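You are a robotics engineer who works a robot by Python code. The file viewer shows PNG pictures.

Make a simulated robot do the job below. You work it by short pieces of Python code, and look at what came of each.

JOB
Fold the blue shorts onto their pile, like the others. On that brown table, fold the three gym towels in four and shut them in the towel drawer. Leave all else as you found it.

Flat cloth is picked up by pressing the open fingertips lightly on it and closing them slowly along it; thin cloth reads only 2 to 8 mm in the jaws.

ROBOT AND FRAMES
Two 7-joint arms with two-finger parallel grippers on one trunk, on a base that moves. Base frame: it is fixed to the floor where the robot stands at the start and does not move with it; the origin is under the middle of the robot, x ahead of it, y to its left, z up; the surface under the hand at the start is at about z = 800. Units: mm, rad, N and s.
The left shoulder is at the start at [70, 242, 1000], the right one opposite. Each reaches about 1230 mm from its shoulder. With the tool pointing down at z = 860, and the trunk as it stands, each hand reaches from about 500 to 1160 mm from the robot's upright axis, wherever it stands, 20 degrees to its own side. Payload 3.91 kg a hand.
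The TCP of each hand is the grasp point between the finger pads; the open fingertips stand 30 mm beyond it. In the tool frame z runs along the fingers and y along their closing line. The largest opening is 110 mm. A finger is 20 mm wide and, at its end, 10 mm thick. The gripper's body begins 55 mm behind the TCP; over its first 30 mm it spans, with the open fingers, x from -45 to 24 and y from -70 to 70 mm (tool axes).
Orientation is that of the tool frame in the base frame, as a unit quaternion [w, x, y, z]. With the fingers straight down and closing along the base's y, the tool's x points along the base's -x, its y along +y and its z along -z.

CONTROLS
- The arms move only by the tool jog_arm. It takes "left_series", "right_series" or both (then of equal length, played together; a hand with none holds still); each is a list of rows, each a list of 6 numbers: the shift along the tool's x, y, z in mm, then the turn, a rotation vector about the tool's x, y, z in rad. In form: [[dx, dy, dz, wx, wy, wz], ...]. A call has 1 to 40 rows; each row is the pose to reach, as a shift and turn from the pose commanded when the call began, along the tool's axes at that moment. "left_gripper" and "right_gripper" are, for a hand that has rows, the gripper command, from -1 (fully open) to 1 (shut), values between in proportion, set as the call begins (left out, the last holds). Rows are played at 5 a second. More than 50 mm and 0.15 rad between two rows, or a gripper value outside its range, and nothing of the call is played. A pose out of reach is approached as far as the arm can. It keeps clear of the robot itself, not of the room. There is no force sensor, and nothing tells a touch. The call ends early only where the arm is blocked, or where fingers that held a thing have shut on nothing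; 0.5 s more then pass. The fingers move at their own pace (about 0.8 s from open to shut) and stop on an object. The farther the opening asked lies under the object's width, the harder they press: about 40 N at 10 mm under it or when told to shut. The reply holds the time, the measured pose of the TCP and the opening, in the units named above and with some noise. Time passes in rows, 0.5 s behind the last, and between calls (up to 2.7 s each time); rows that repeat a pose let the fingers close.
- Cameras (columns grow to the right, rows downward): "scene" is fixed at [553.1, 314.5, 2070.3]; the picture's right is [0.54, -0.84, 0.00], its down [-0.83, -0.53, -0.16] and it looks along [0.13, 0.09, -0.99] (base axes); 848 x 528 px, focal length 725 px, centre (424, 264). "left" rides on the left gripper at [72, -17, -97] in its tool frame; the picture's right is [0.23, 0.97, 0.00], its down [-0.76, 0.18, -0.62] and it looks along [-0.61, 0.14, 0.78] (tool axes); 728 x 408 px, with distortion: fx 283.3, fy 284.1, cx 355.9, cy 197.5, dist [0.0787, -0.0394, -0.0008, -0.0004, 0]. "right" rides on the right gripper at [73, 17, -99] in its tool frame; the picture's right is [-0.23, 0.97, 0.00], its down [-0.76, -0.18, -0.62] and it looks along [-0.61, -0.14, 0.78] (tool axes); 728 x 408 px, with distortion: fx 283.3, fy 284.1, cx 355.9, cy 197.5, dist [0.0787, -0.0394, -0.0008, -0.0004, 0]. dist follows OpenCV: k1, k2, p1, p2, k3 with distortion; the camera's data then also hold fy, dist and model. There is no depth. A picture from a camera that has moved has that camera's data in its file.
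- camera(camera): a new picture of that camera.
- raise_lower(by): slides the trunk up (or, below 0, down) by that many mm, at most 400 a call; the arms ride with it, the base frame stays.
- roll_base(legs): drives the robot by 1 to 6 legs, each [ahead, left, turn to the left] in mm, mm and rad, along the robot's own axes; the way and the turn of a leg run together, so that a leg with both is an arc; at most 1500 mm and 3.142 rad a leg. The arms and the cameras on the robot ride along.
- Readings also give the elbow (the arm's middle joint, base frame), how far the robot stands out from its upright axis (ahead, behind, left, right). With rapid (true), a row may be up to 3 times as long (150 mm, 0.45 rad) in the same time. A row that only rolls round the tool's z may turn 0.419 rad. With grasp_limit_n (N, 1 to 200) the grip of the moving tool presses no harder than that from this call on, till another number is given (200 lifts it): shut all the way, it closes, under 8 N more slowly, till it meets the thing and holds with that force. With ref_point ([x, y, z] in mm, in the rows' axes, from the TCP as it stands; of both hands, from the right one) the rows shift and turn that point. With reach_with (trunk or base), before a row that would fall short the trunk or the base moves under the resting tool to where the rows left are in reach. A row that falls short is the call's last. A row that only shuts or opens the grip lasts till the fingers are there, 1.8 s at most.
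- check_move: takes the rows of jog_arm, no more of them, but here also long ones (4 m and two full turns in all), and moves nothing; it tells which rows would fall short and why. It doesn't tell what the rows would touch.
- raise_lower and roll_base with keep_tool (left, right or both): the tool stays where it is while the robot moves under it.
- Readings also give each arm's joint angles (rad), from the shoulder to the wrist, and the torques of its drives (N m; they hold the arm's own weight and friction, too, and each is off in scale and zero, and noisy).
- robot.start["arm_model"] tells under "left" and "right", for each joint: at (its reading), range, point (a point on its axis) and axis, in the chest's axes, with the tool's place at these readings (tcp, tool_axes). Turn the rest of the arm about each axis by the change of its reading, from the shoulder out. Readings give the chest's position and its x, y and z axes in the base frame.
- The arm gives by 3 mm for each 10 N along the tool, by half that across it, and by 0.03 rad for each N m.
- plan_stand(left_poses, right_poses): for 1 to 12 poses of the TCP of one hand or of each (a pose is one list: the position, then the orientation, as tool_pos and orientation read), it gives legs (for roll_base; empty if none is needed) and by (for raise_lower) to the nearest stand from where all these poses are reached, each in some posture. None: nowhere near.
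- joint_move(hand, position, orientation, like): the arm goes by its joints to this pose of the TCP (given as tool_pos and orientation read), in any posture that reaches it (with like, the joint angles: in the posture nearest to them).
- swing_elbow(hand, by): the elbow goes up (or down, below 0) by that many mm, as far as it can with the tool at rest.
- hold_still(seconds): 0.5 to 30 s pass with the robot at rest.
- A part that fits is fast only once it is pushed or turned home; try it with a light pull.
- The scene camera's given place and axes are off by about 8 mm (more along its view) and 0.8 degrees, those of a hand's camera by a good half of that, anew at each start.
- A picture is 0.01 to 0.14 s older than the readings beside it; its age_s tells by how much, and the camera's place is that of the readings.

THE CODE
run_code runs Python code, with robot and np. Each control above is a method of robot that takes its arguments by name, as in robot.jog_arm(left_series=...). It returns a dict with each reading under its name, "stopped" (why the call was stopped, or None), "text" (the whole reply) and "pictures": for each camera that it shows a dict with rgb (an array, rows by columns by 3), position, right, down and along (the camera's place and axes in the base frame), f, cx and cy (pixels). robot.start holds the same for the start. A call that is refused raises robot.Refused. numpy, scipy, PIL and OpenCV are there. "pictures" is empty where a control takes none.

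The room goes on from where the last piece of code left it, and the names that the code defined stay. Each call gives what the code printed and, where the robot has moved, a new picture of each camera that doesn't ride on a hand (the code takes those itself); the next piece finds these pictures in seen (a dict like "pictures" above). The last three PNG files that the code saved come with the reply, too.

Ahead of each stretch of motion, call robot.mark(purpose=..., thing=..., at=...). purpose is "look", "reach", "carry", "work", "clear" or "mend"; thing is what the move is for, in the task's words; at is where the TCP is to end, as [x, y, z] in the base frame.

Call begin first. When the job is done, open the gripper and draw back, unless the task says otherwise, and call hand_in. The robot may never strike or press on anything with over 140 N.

Request:
begin()

```text
The code runs in /workdir/runs/start0.
clock: 0.0
left_tool_pos: [589.5, 654.4, 967.6]
left_orientation: [-0.002, 0.0, 1.0, 0.001]
left_opening: 110.0
left_joint angles: [2.569, 1.529, -2.276, 1.881, 1.689, -1.834, 0.353]
left_joint torques: [27.96, -35.56, 18.19, -1.55, 0.28, -0.32, -0.05]
left_elbow: [118.0, 782.0, 1030.0]
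right_tool_pos: [638.3, 63.9, 1021.7]
right_orientation: [-0.001, 0.0, 1.0, -0.001]
right_opening: 110.0
right_joint angles: [1.857, 0.424, -1.475, 1.887, 1.881, -1.684, 1.494]
right_joint torques: [51.2, -0.06, 18.66, -2.3, 0.14, 0.28, -0.55]
right_elbow: [556.0, -431.0, 1148.0]
trunk travel left (down, up): [-445.0, 495.0]
robot x, y, heading: [-1.3, 2.1, 0.001]
stands out: [690.0, 270.0, 860.0, 500.0]
chest position: [7.8, 4.1, 999.7]
chest axes: [[1.0, -0.0002, -0.0078], [0.0002, 1.0, -0.0041], [0.0078, 0.0041, 1.0]]
at 0 s; pictures: scene
```

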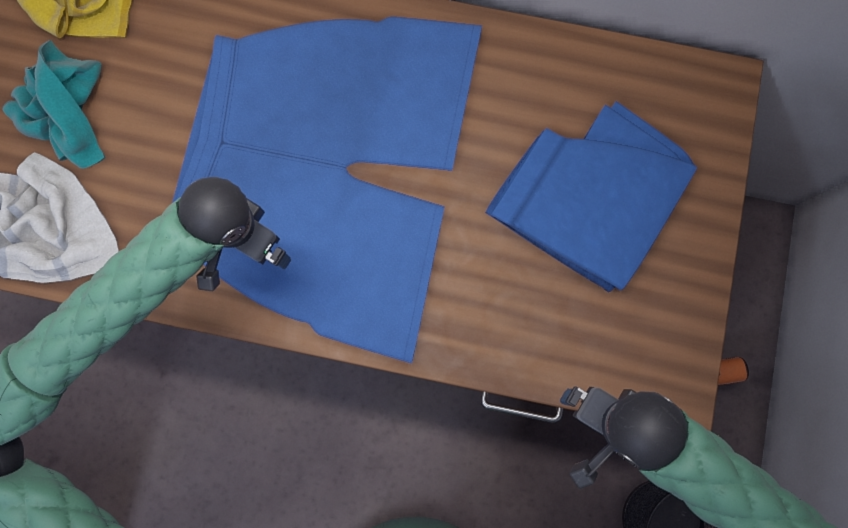

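```python
import numpy as np, cv2
from PIL import Image
print(robot.start.keys())
print(robot.start['arm_model'])
pics={}
for c in ['scene','left','right']:
    r=robot.camera(camera=c)
    p=r['pictures'][c]
    pics[c]=p
    print(c,{k:v for k,v in p.items() if k!='rgb'})
    im=Image.fromarray(p['rgb']); im=im.resize((im.width*2,im.height*2),Image.LANCZOS); im.save(f'{c}0.png')
print(r['text'])
```

```text
dict_keys(['stopped', 'text', 'clock', 'left_tool_pos', 'left_orientation', 'left_opening', 'left_joint angles', 'left_joint torques', 'left_elbow', 'right_tool_pos', 'right_orientation', 'right_opening', 'right_joint angles', 'right_joint torques', 'right_elbow', 'trunk travel left (down, up)', 'robot x, y, heading', 'stands out', 'chest position', 'chest axes', 'pictures', 'arm_model'])
{'left': {'at': [2.56843, 1.52961, -2.27626, 1.88129, 1.68861, -1.83486, 0.35273], 'range': [[-1.15192, 2.96706], [-0.40143, 2.56563], [-2.56563, 2.56563], [0.03491, 2.51327], [-2.86234, 2.86234], [-2.00713, 2.00713], [-3.00197, 3.00197]], 'point': [[62.2, 151.7, 1.9], [62.2, 238.4, 2.2], [65.7, 400.4, 8.5], [109.5, 777.4, 34.2], [265.3, 758.6, 81.8], [571.7, 644.5, 173.0], [572.4, 645.1, 118.0]], 'axis': [[0.0, -1.0, -0.0041], [-0.8444, -0.0022, 0.5358], [-0.022, -0.999, -0.0388], [0.2957, 0.0306, -0.9548], [-0.9026, 0.3362, -0.2687], [-0.3454, -0.9384, -0.0139], [-0.0124, -0.0102, 0.9999]], 'slides': [False, False, False, False, False, False, False], 'tcp': [574.1, 646.5, -16.9], 'tool_axes': [[-0.9999, 0.0, -0.0124], [-0.0001, 0.9999, 0.0102], [0.0124, 0.0102, -0.9999]]}, 'right': {'at': [1.85738, 0.42342, -1.47445, 1.88705, 1.88112, -1.68494, 1.49435], 'range': [[-1.15192, 2.96706], [-0.40143, 2.56563], [-2.56563, 2.56563], [0.03491, 2.51327], [-2.86234, 2.86234], [-2.00713, 2.00713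], [-3.00197, 3.00197]], 'point': [[62.2, -160.0, 0.6], [62.2, -246.6, 0.2], [203.7, -313.5, 42.9], [547.5, -435.8, 150.3], [594.3, -281.8, 181.6], [619.5, 54.2, 223.0], [620.3, 54.6, 168.0]], 'axis': [[0.0, -1.0, -0.0041], [0.2902, 0.004, -0.957], [0.8724, -0.412, 0.2629], [-0.3267, -0.0915, 0.9407], [0.0741, 0.9898, 0.122], [0.997, -0.0764, 0.0141], [0.0147, 0.0072, -0.9999]], 'slides': [False, False, False, False, False, False, False], 'tcp': [622.3, 55.6, 33.0], 'tool_axes': [[-0.9999, 0.0, -0.0147], [-0.0001, 1.0, 0.0072], [0.0147, 0.0072, -0.9999]]}}
scene {'position': array([ 553.1,  314.5, 2070.3]), 'right': array([ 0.5386, -0.8425,  0.    ]), 'down': array([-0.8318, -0.5317, -0.1595]), 'along': array([ 0.1344,  0.0859, -0.9872]), 'f': 725.3, 'cx': 424.0, 'cy': 264.0, 'age_s': 0.064}
left {'position': array([ 517.9,  637. , 1065. ]), 'right': array([-0.2277,  0.9737,  0.002 ]), 'down': array([0.7638, 0.1772, 0.6207]), 'along': array([ 0.604 ,  0.1429, -0.784 ]), 'f': 283.3, 'cx': 355.9, 'cy': 197.5, 'fy': 284.1, 'dist': array([ 0.0787, -0.0394, -0.0008, -0.0004,  0.    ]), 'model': 'radial', 'age_s': 0.037}
right {'position': array([ 565.4,   82.7, 1120.7]), 'right': array([ 0.2269,  0.9739, -0.0018]), 'down': array([ 0.7625, -0.1765,  0.6224]), 'along': array([ 0.6058, -0.1427, -0.7828]), 'f': 283.3, 'cx': 355.9, 'cy': 197.5, 'fy': 284.1, 'dist': array([ 0.0787, -0.0394, -0.0008, -0.0004,  0.    ]), 'model': 'radial', 'age_s': 0.033}
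taken
at 0 s; pictures: scene0.png, left0.png, right0.png
```

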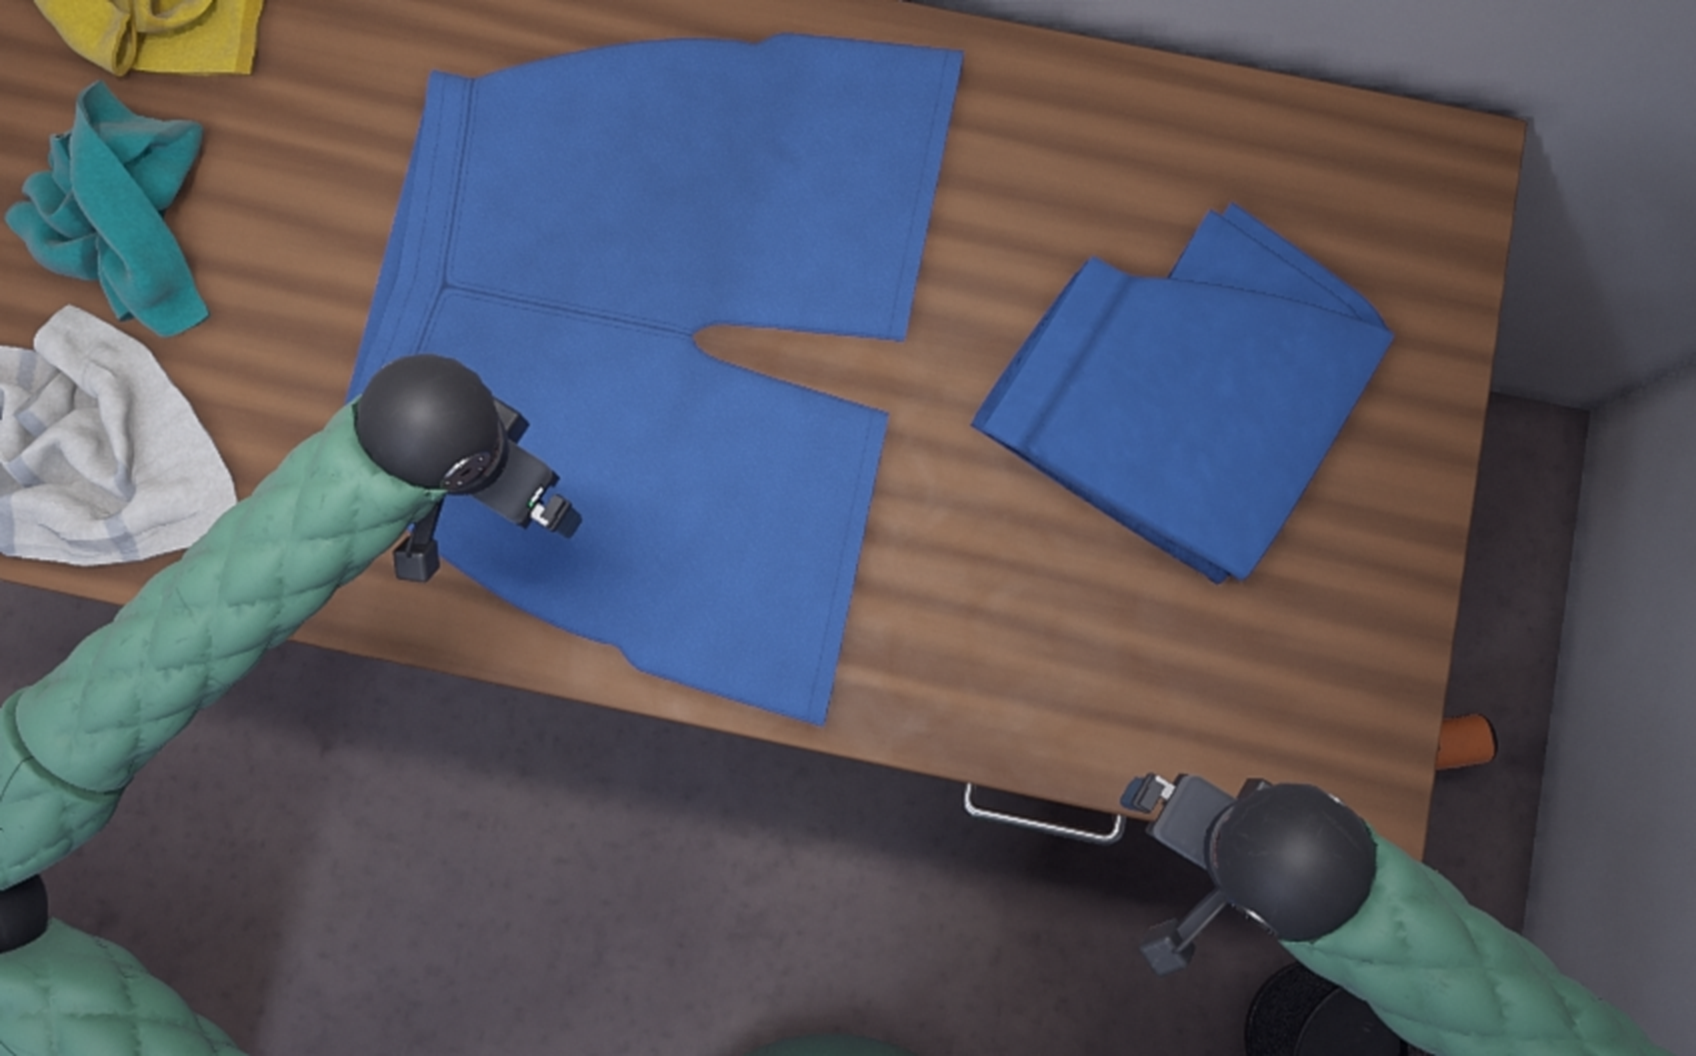

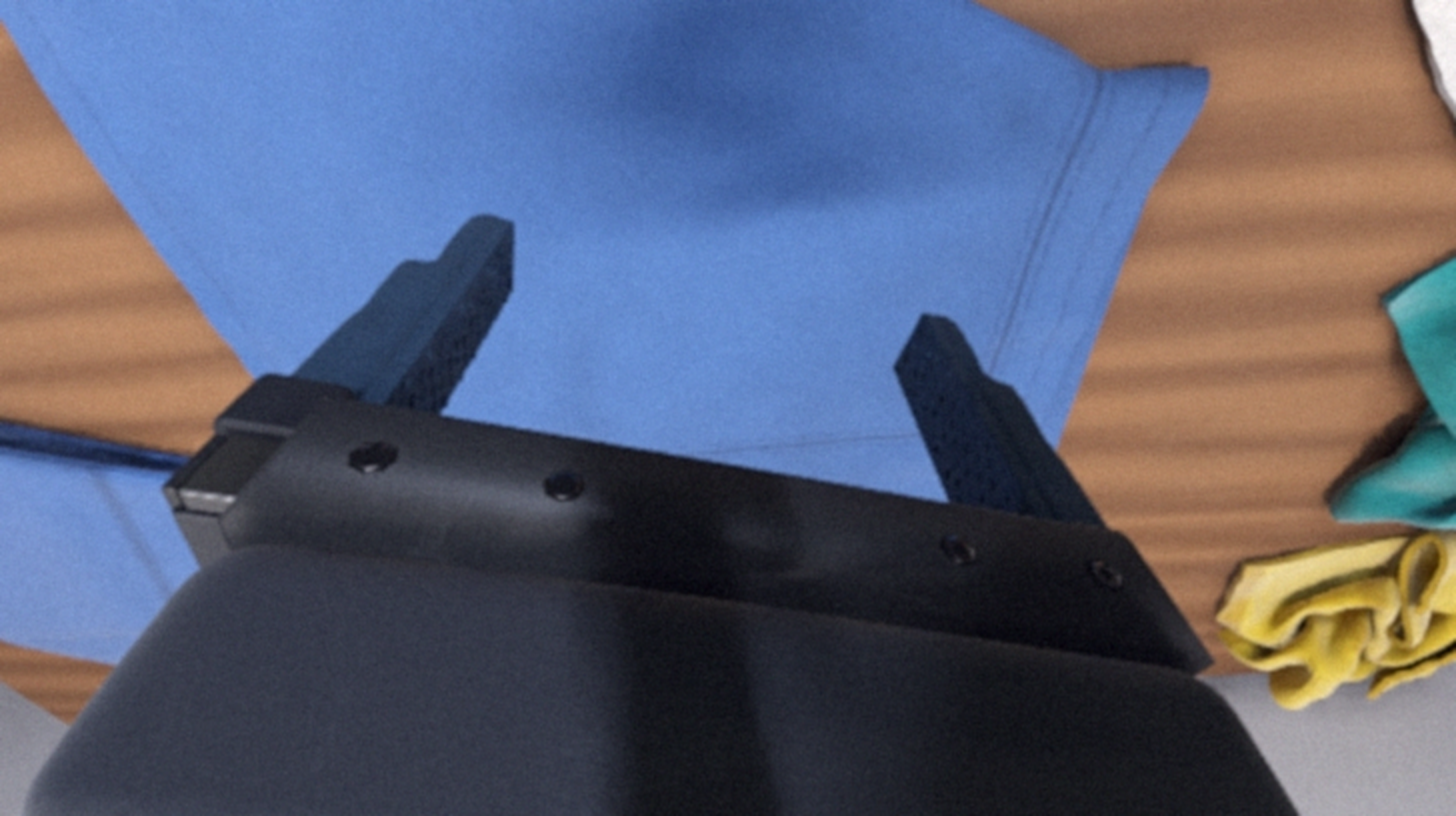

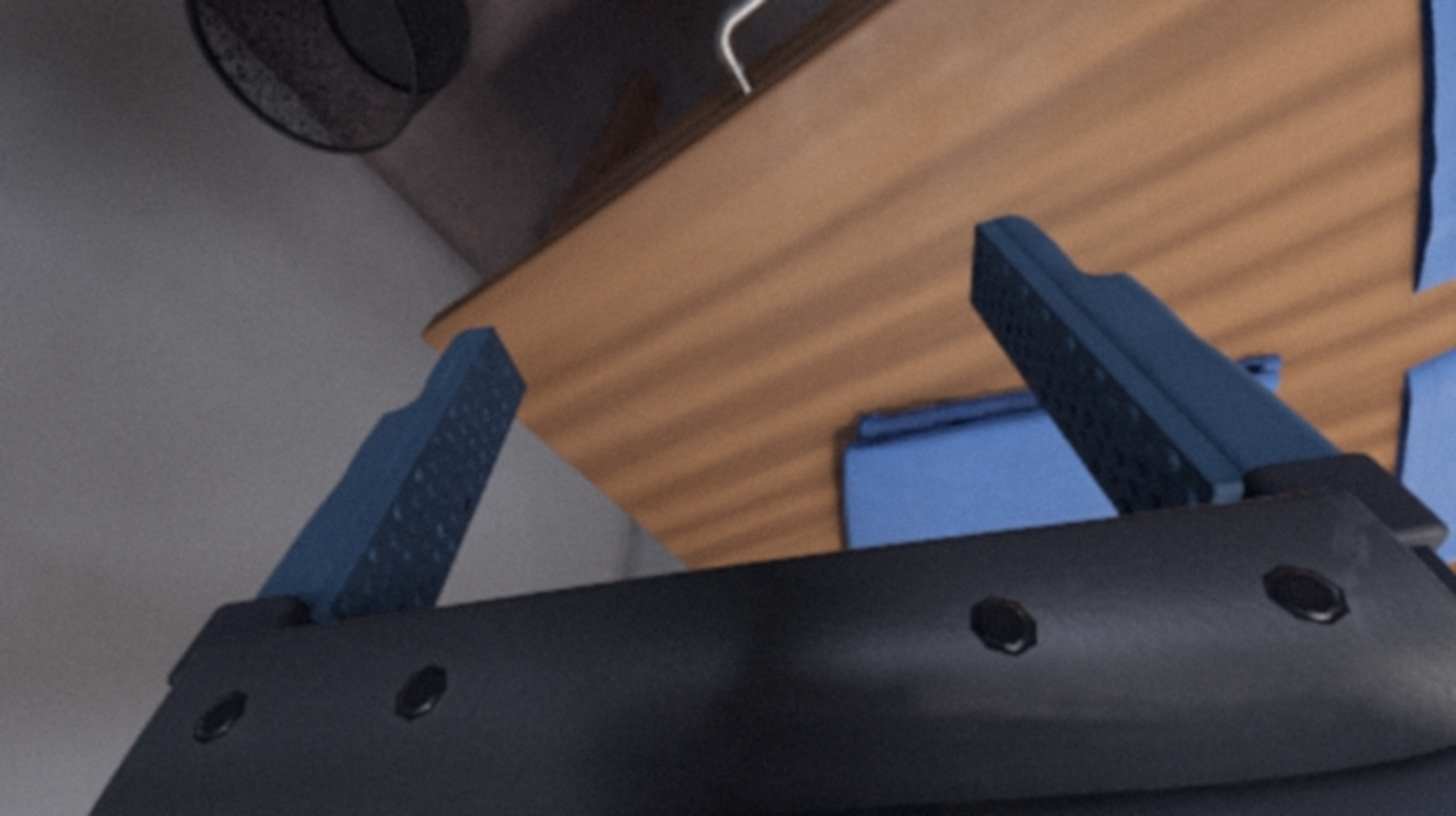

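```python
from scipy.spatial.transform import Rotation as Rot
def proj(p,P):
    P=np.asarray(P,float); sh=P.shape[:-1]; P=P.reshape(-1,3)-p['position']
    z=P@p['along']; x=P@p['right']/z; y=P@p['down']/z
    if 'dist' in p and p['dist'] is not None:
        k1,k2,p1,p2,k3=p['dist']; r2=x*x+y*y
        rad=1+k1*r2+k2*r2**2+k3*r2**3
        xd=x*rad+2*p1*x*y+p2*(r2+2*x*x); yd=y*rad+p1*(r2+2*y*y)+2*p2*x*y
        bad=r2>2.6
        x,y=xd,yd
        x=np.where(bad,1e3,x)
    u=p['f']*x+p['cx']; v=p.get('fy',p['f'])*y+p['cy']
    u=np.where(z>0,u,-1e4)
    return np.stack([u,v],-1).reshape(*sh,2)
def ray(p,u,v):
    x=(u-p['cx'])/p['f']; y=(v-p['cy'])/p.get('fy',p['f'])
    if 'dist' in p and p['dist'] is not None:
        k1,k2,p1,p2,k3=p['dist']; x0,y0=x,y
        for i in range(40):
            r2=x*x+y*y; rad=1+k1*r2+k2*r2**2+k3*r2**3
            x=(x0-2*p1*x*y-p2*(r2+2*x*x))/rad; y=(y0-p1*(r2+2*y*y)-2*p2*x*y)/rad
    d=p['along']+x*p['right']+y*p['down']
    return d/np.linalg.norm(d)
def hit(p,u,v,z=800):
    d=ray(p,u,v); return p['position']+d*(z-p['position'][2])/d[2]
def tri(obs):
    A=np.zeros((3,3));b=np.zeros(3)
    for p,u,v in obs:
        d=ray(p,u,v); M=np.eye(3)-np.outer(d,d); A+=M; b+=M@p['position']
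    X=np.linalg.solve(A,b)
    return X,[np.round(proj(p,X)-[u,v],1) for p,u,v in obs]
S=pics['scene']
for n,(u,v) in dict(far_r=(763,61),near_r=(712,428),near_a=(150,321),near_b=(480,390),far_a=(460,1),near_c=(0,290)).items():
    print(n,hit(S,u,v).round(0))
```

```text
far_r [1387.  100.  800.]
near_r [ 752. -143.  800.]
near_a [382. 775. 800.]
near_b [593. 225. 800.]
far_a [1186.  638.  800.]
near_c [ 284. 1030.  800.]
at 0 s; pictures: none, as the robot has not moved
```

```python
TH=np.radians(21.5)
EA=np.array([np.cos(TH),np.sin(TH),0]); EL=np.array([-np.sin(TH),np.cos(TH),0]); EZ=np.array([0,0,1.])
def W(a,l,z): return a*EA+l*EL+z*EZ
def T(P): P=np.asarray(P,float); return np.stack([P@EA,P@EL,P[...,2]],-1)
def ortho(p,a0=550,a1=1400,l0=-500,l1=1300,z=800,s=1.0,grid=100,name=None,pts=None):
    # picture: up = a, left = l
    aa=np.arange(a1,a0,-1/s); ll=np.arange(l1,l0,-1/s)
    L,A=np.meshgrid(ll,aa)
    P=A[...,None]*EA+L[...,None]*EL+z*EZ
    uv=proj(p,P).astype(np.float32)
    im=cv2.remap(np.ascontiguousarray(p['rgb']),uv[...,0],uv[...,1],cv2.INTER_CUBIC)
    raw=im.copy()
    if grid:
        ov=im.copy()
        for a in range(int(np.ceil(a0/grid))*grid,int(a1)+1,grid):
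            y=int(round((a1-a)*s)); cv2.line(ov,(0,y),(im.shape[1],y),(255,255,255),1); cv2.putText(im,str(a),(2,y-2),0,0.45,(255,255,0),1); cv2.putText(ov,str(a),(2,y-2),0,0.45,(255,255,0),1)
        for l in range(int(np.ceil(l0/grid))*grid,int(l1)+1,grid):
            x=int(round((l1-l)*s)); cv2.line(ov,(x,0),(x,im.shape[0]),(255,255,255),1); cv2.putText(im,str(l),(x+2,12),0,0.45,(255,255,0),1); cv2.putText(ov,str(l),(x+2,12),0,0.45,(255,255,0),1)
        im=cv2.addWeighted(im,0.7,ov,0.3,0)
    if pts is not None:
        for a,l in pts: cv2.circle(im,(int((l1-l)*s),int((a1-a)*s)),3,(255,0,0),-1)
    if name: Image.fromarray(im).save(name)
    return raw
ortho(S,name='o_scene.png',l1=1200)
ortho(pics['left'],name='o_left.png',a1=1500,l0=-300,l1=1500)
ortho(pics['right'],name='o_right.png',a0=400,l0=-600,l1=600)
```

```text
at 0 s; pictures: o_scene.png, o_left.png, o_right.png
```

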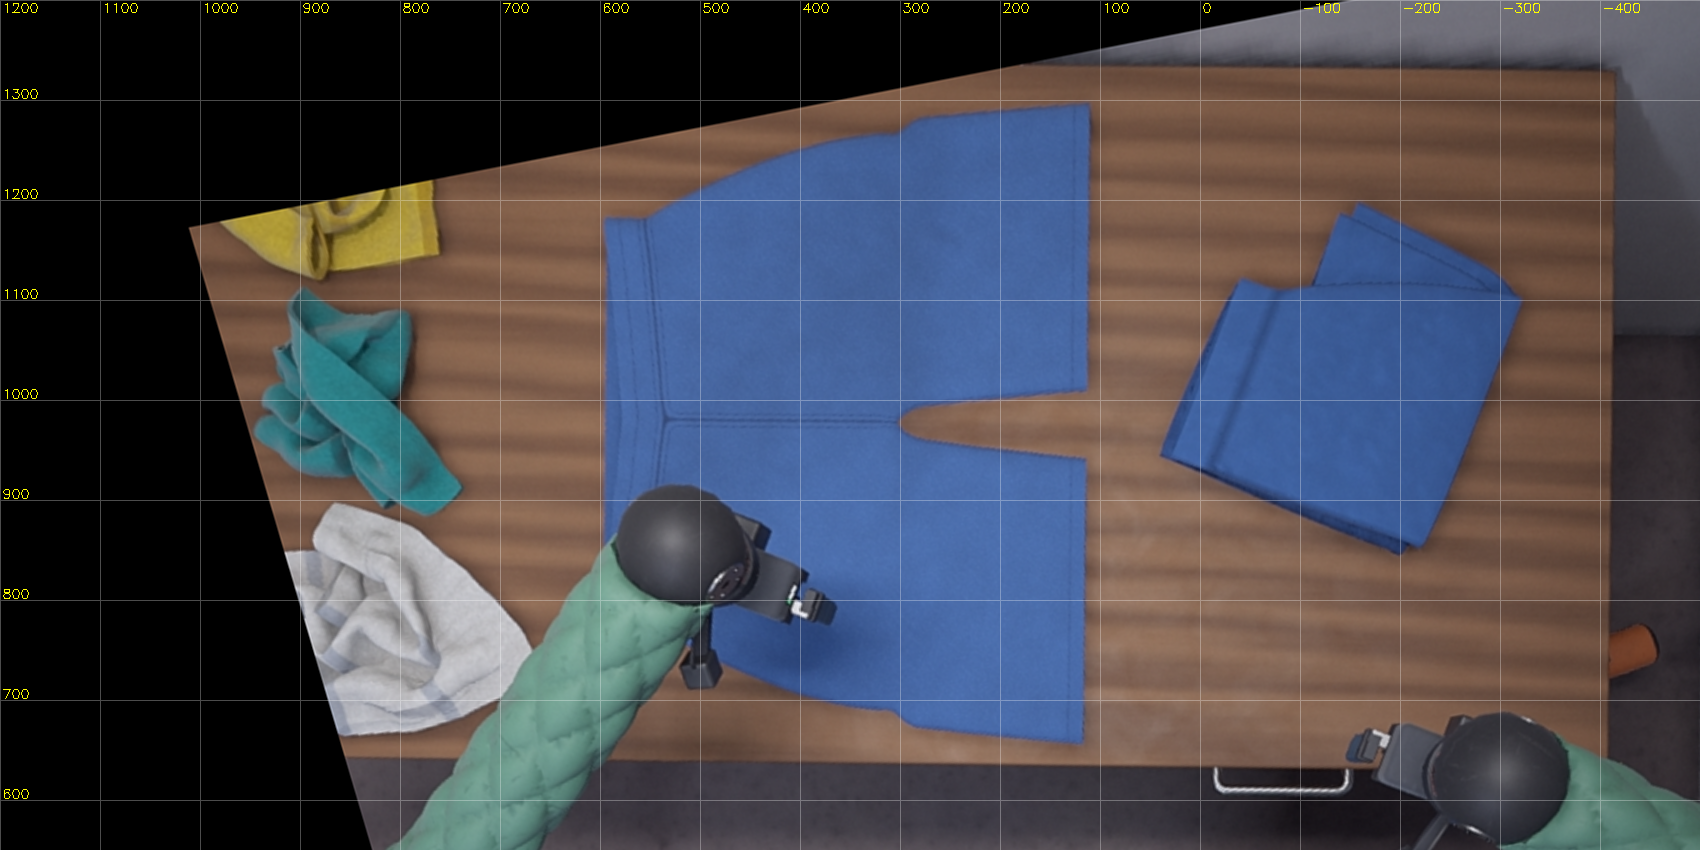

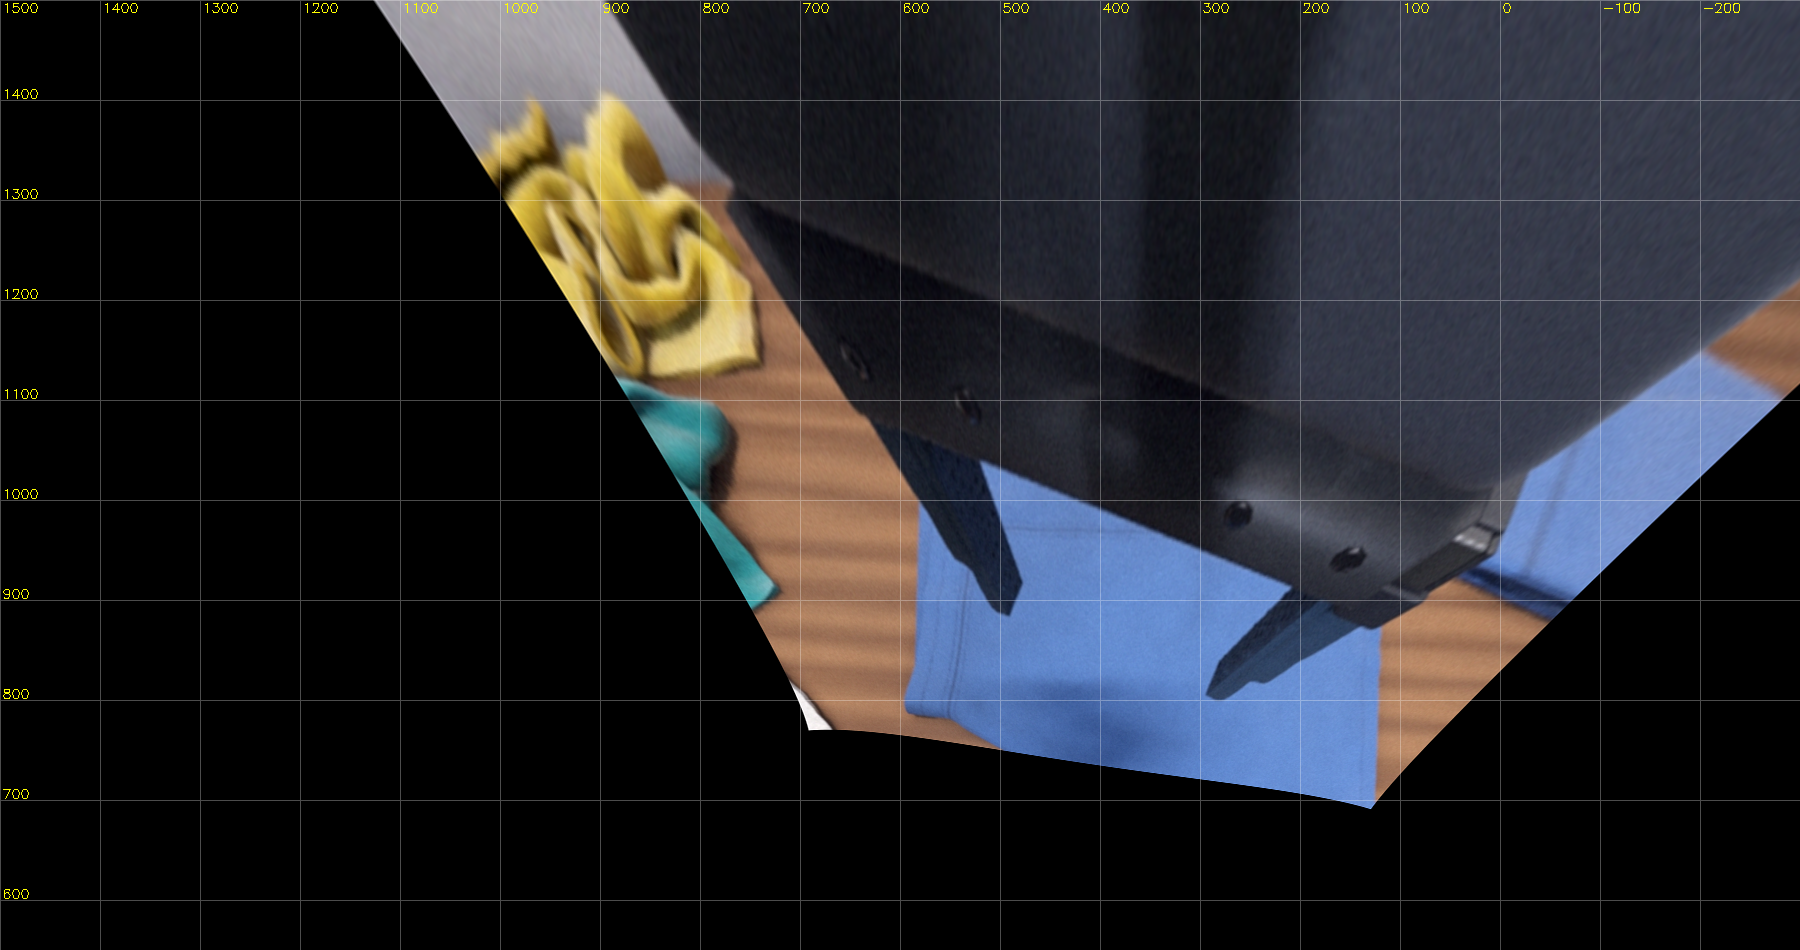

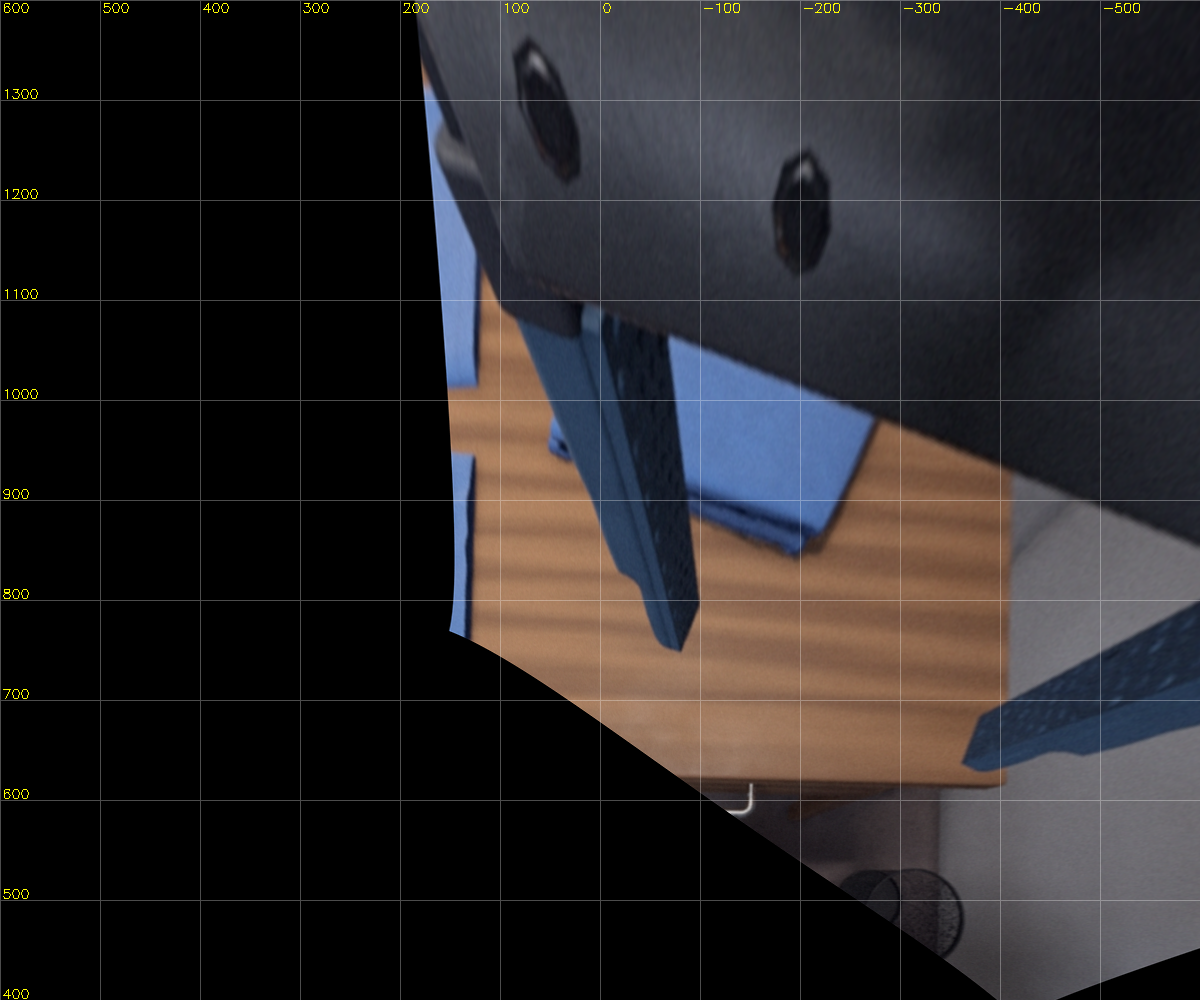

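```python
import time
def avg(c,n=6):
    ps=[robot.camera(camera=c)['pictures'][c] for i in range(n)]
    p=dict(ps[-1]); p['rgb']=np.mean([q['rgb'].astype(float) for q in ps],0).round().astype(np.uint8)
    for k in ['position','right','down','along']: p[k]=np.mean([q[k] for q in ps],0)
    return p
t=time.time()
S=avg('scene'); L0=avg('left'); R0=avg('right')
print(time.time()-t)
def crop(p,u0,v0,u1,v1,s,name,gam=1.0,grid=None):
    im=Image.fromarray(p['rgb'][v0:v1,u0:u1]).resize((int((u1-u0)*s),int((v1-v0)*s)),Image.BICUBIC)
    im=(255*(np.array(im)/255.)**gam).astype(np.uint8)
    if grid:
        for u in range((u0//grid+1)*grid,u1,grid):
            x=int((u-u0+.5)*s); cv2.line(im,(x,0),(x,8),(255,255,0),1); cv2.putText(im,str(u),(x+2,18),0,0.4,(255,255,0),1)
        for v in range((v0//grid+1)*grid,v1,grid):
            y=int((v-v0+.5)*s); cv2.line(im,(0,y),(8,y),(255,255,0),1); cv2.putText(im,str(v),(10,y+4),0,0.4,(255,255,0),1)
    Image.fromarray(im).save(name)
crop(S,470,85,715,305,5,'c1.png',0.7,20)
crop(R0,400,120,728,300,5,'c2.png',0.7,20)
crop(S,0,0,260,300,4,'c3.png',1,20)
```

```text
6.768033504486084
at 0 s; pictures: c1.png, c2.png, c3.png
```

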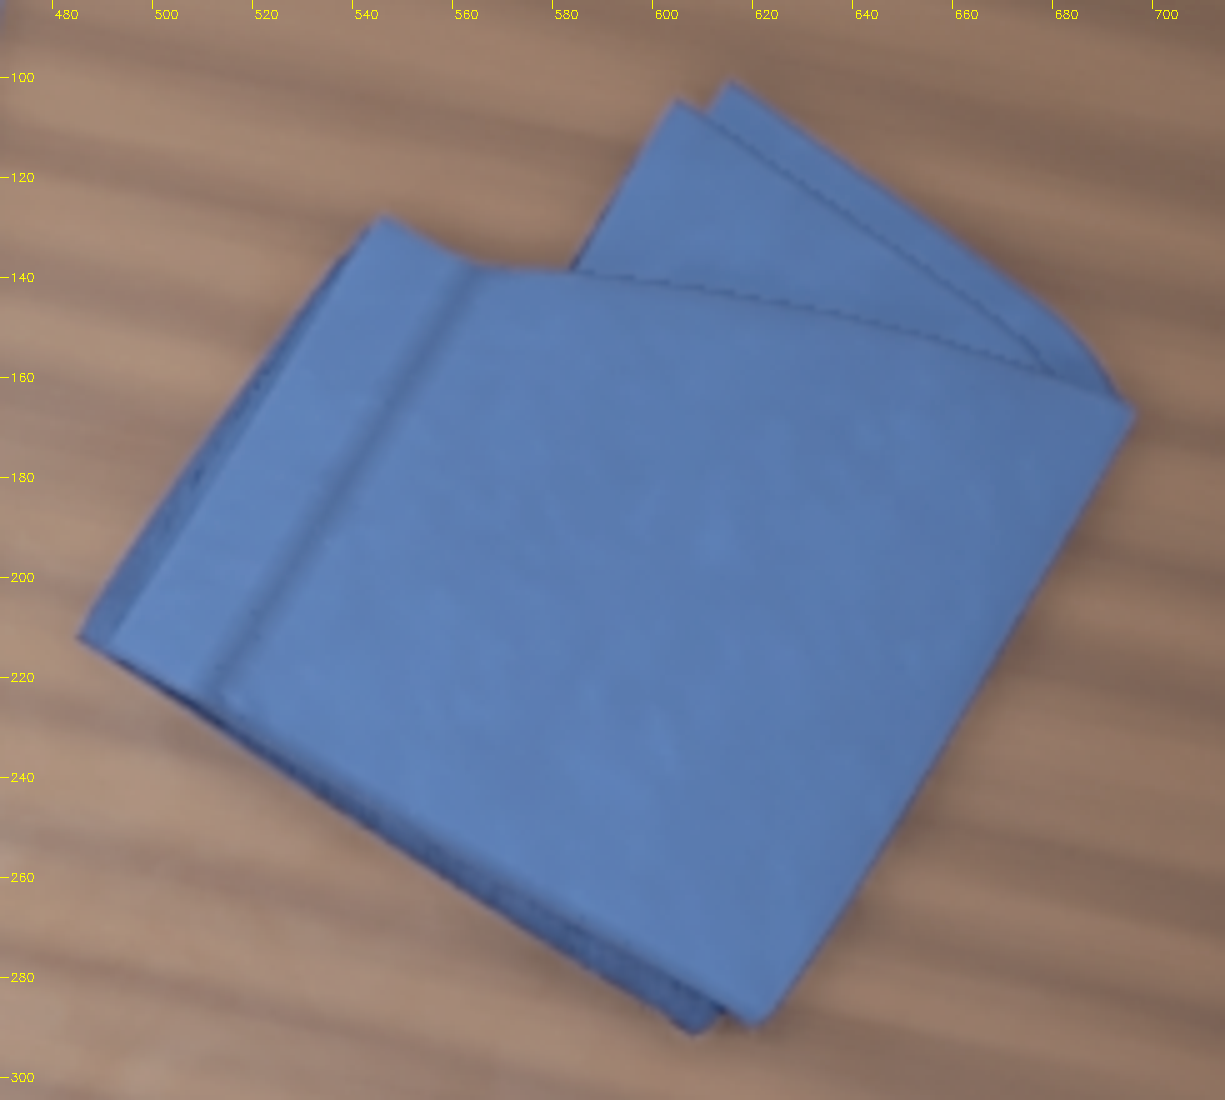

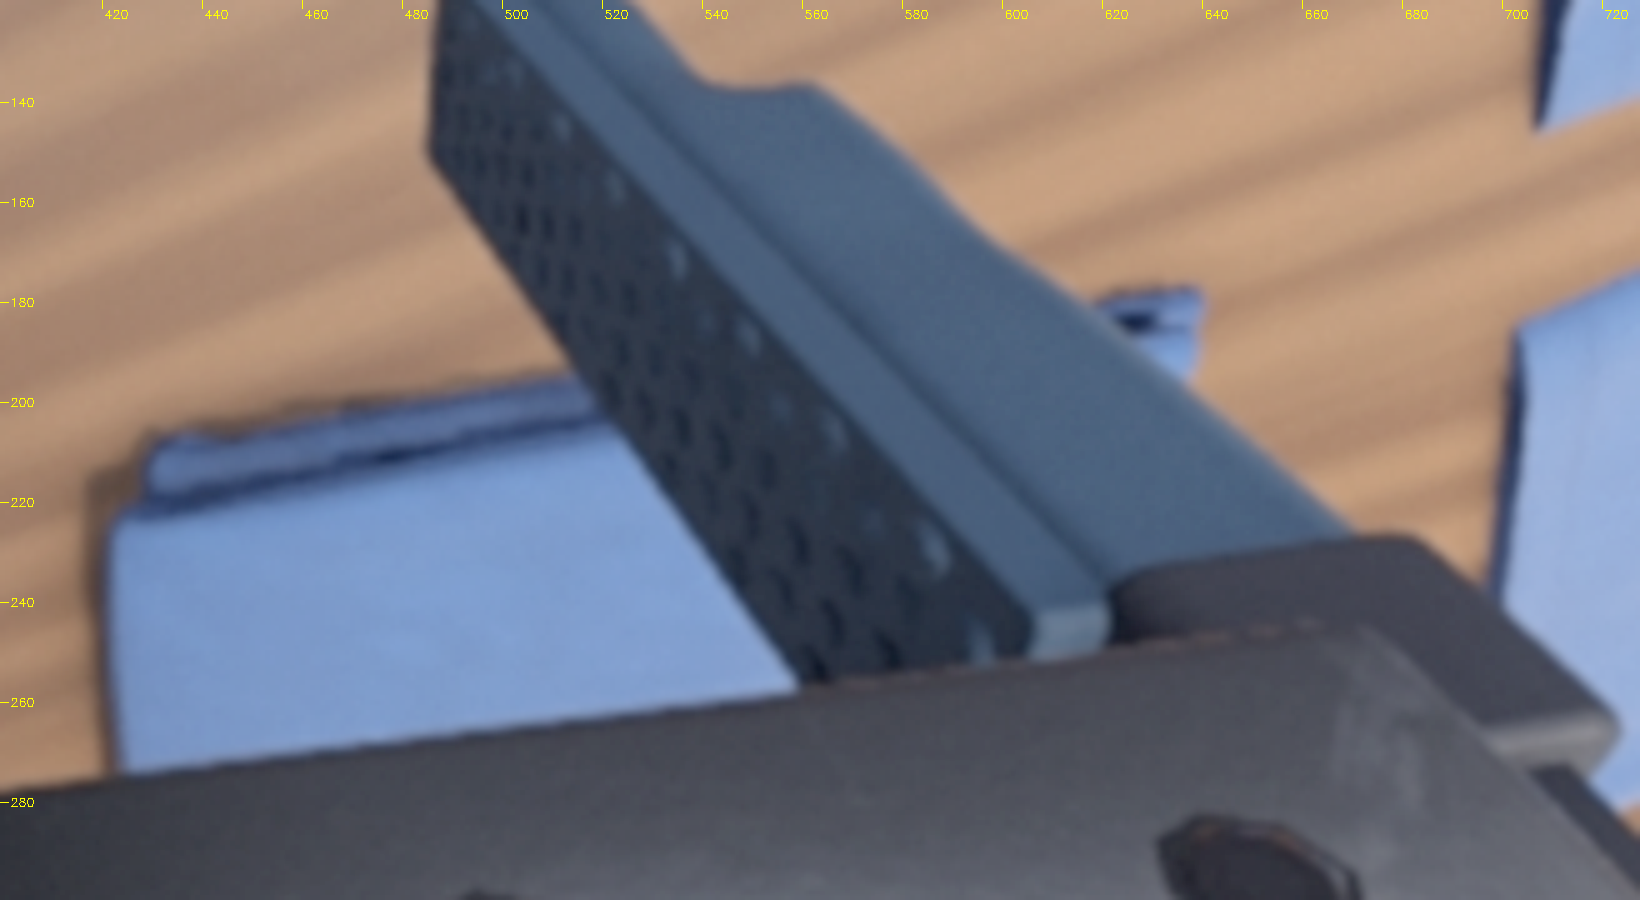

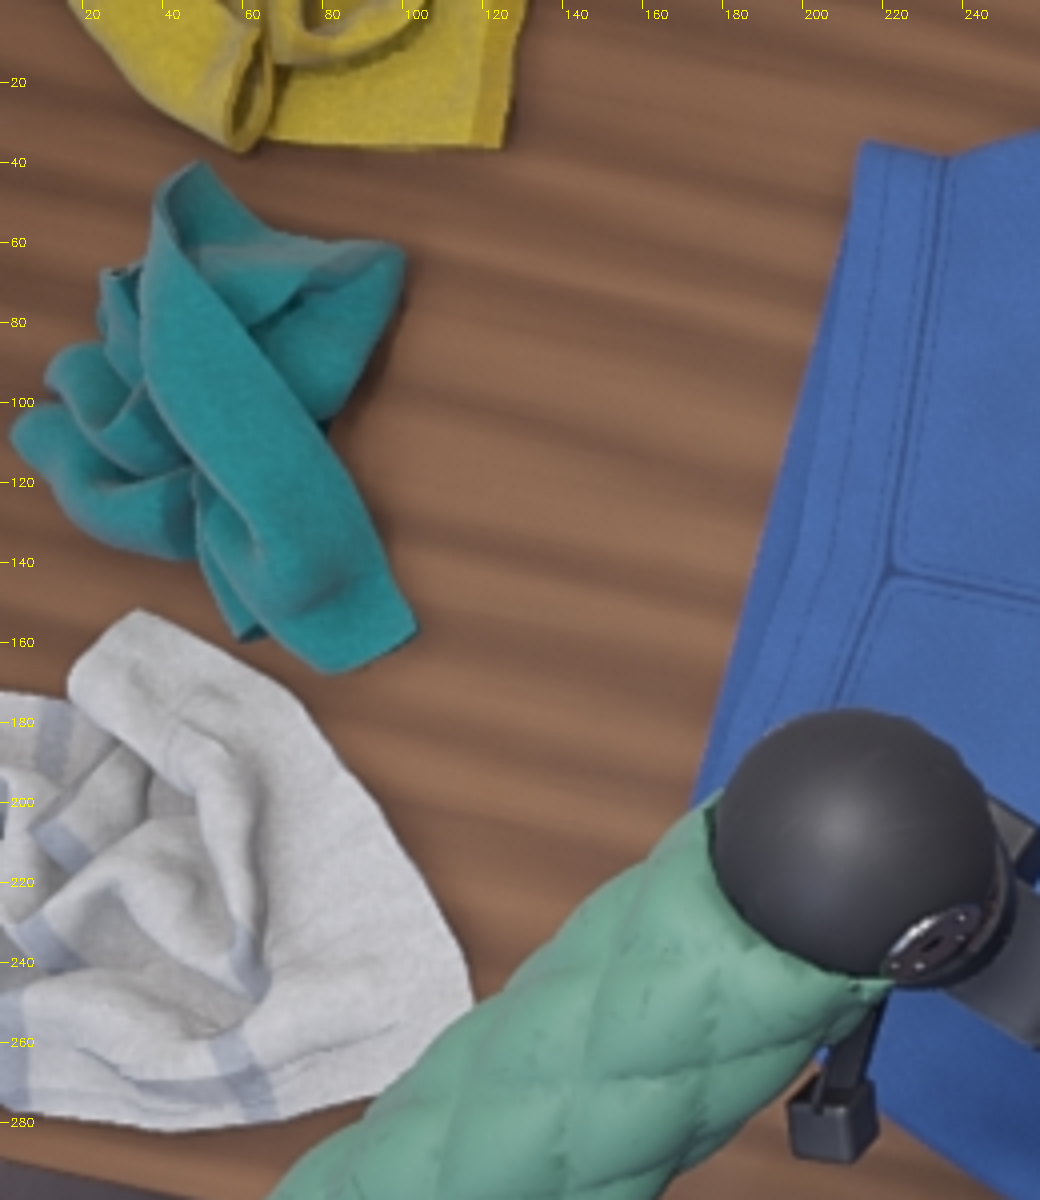

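```python
for n,(u,v) in dict(wall_floor1=(748,197),corner=(795,206),rwall=(763,455)).items(): print(n,T(hit(S,u,v,0)).round(0))
crop(S,420,150,480,220,12,'c1.png',1,10)
crop(L0,580,0,728,360,4,'c2.png',1,20)
crop(S,470,370,760,470,5,'c3.png',0.7,20)
print(tri([(S,453,170),(R0,703,185)]))
print(tri([(S,444,206),(R0,707,145)]))
print(tri([(S,103,157),(L0,691,151)]))
print(tri([(S,125,36),(L0,620,279)]))
print(tri([(S,621,290),(R0,423,223)]))
print(tri([(S,608,291.5),(R0,430,208)]))
print(tri([(S,557,417),(R0,362,18)]))
```

```text
wall_floor1 [1337. -741.    0.]
corner [1336. -879.    0.]
rwall [ 612. -872.    0.]
(array([894.04885046, 474.70243899, 808.53340775]), [array([-2. ,  0.9]), array([-2.4,  2.4])])
(array([829.16273839, 452.71519364, 807.3931483 ]), [array([-2. ,  1.1]), array([-2.6,  3. ])])
(array([ 583.35471084, 1027.93130841,  787.12974436]), [array([ 2.6, -1.8]), array([ 5.8, -3.6])])
(array([ 796.15140852, 1134.44851022,  783.84175509]), [array([ 3.2, -0.7]), array([ 4.8, -0.8])])
(array([869.16078347, 111.27307739, 817.56295292]), [array([-0.7, -0.2]), array([-0.8,  0.4])])
(array([859.23144113, 125.98465489, 798.92459627]), [array([-0.6, -0.1]), array([-0.6,  0.4])])
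(array([623.26155365,  75.11291565, 701.747059  ]), [array([-3.4,  2.5]), array([-1. ,  7.5])])
at 0 s; pictures: c1.png, c2.png, c3.png
```

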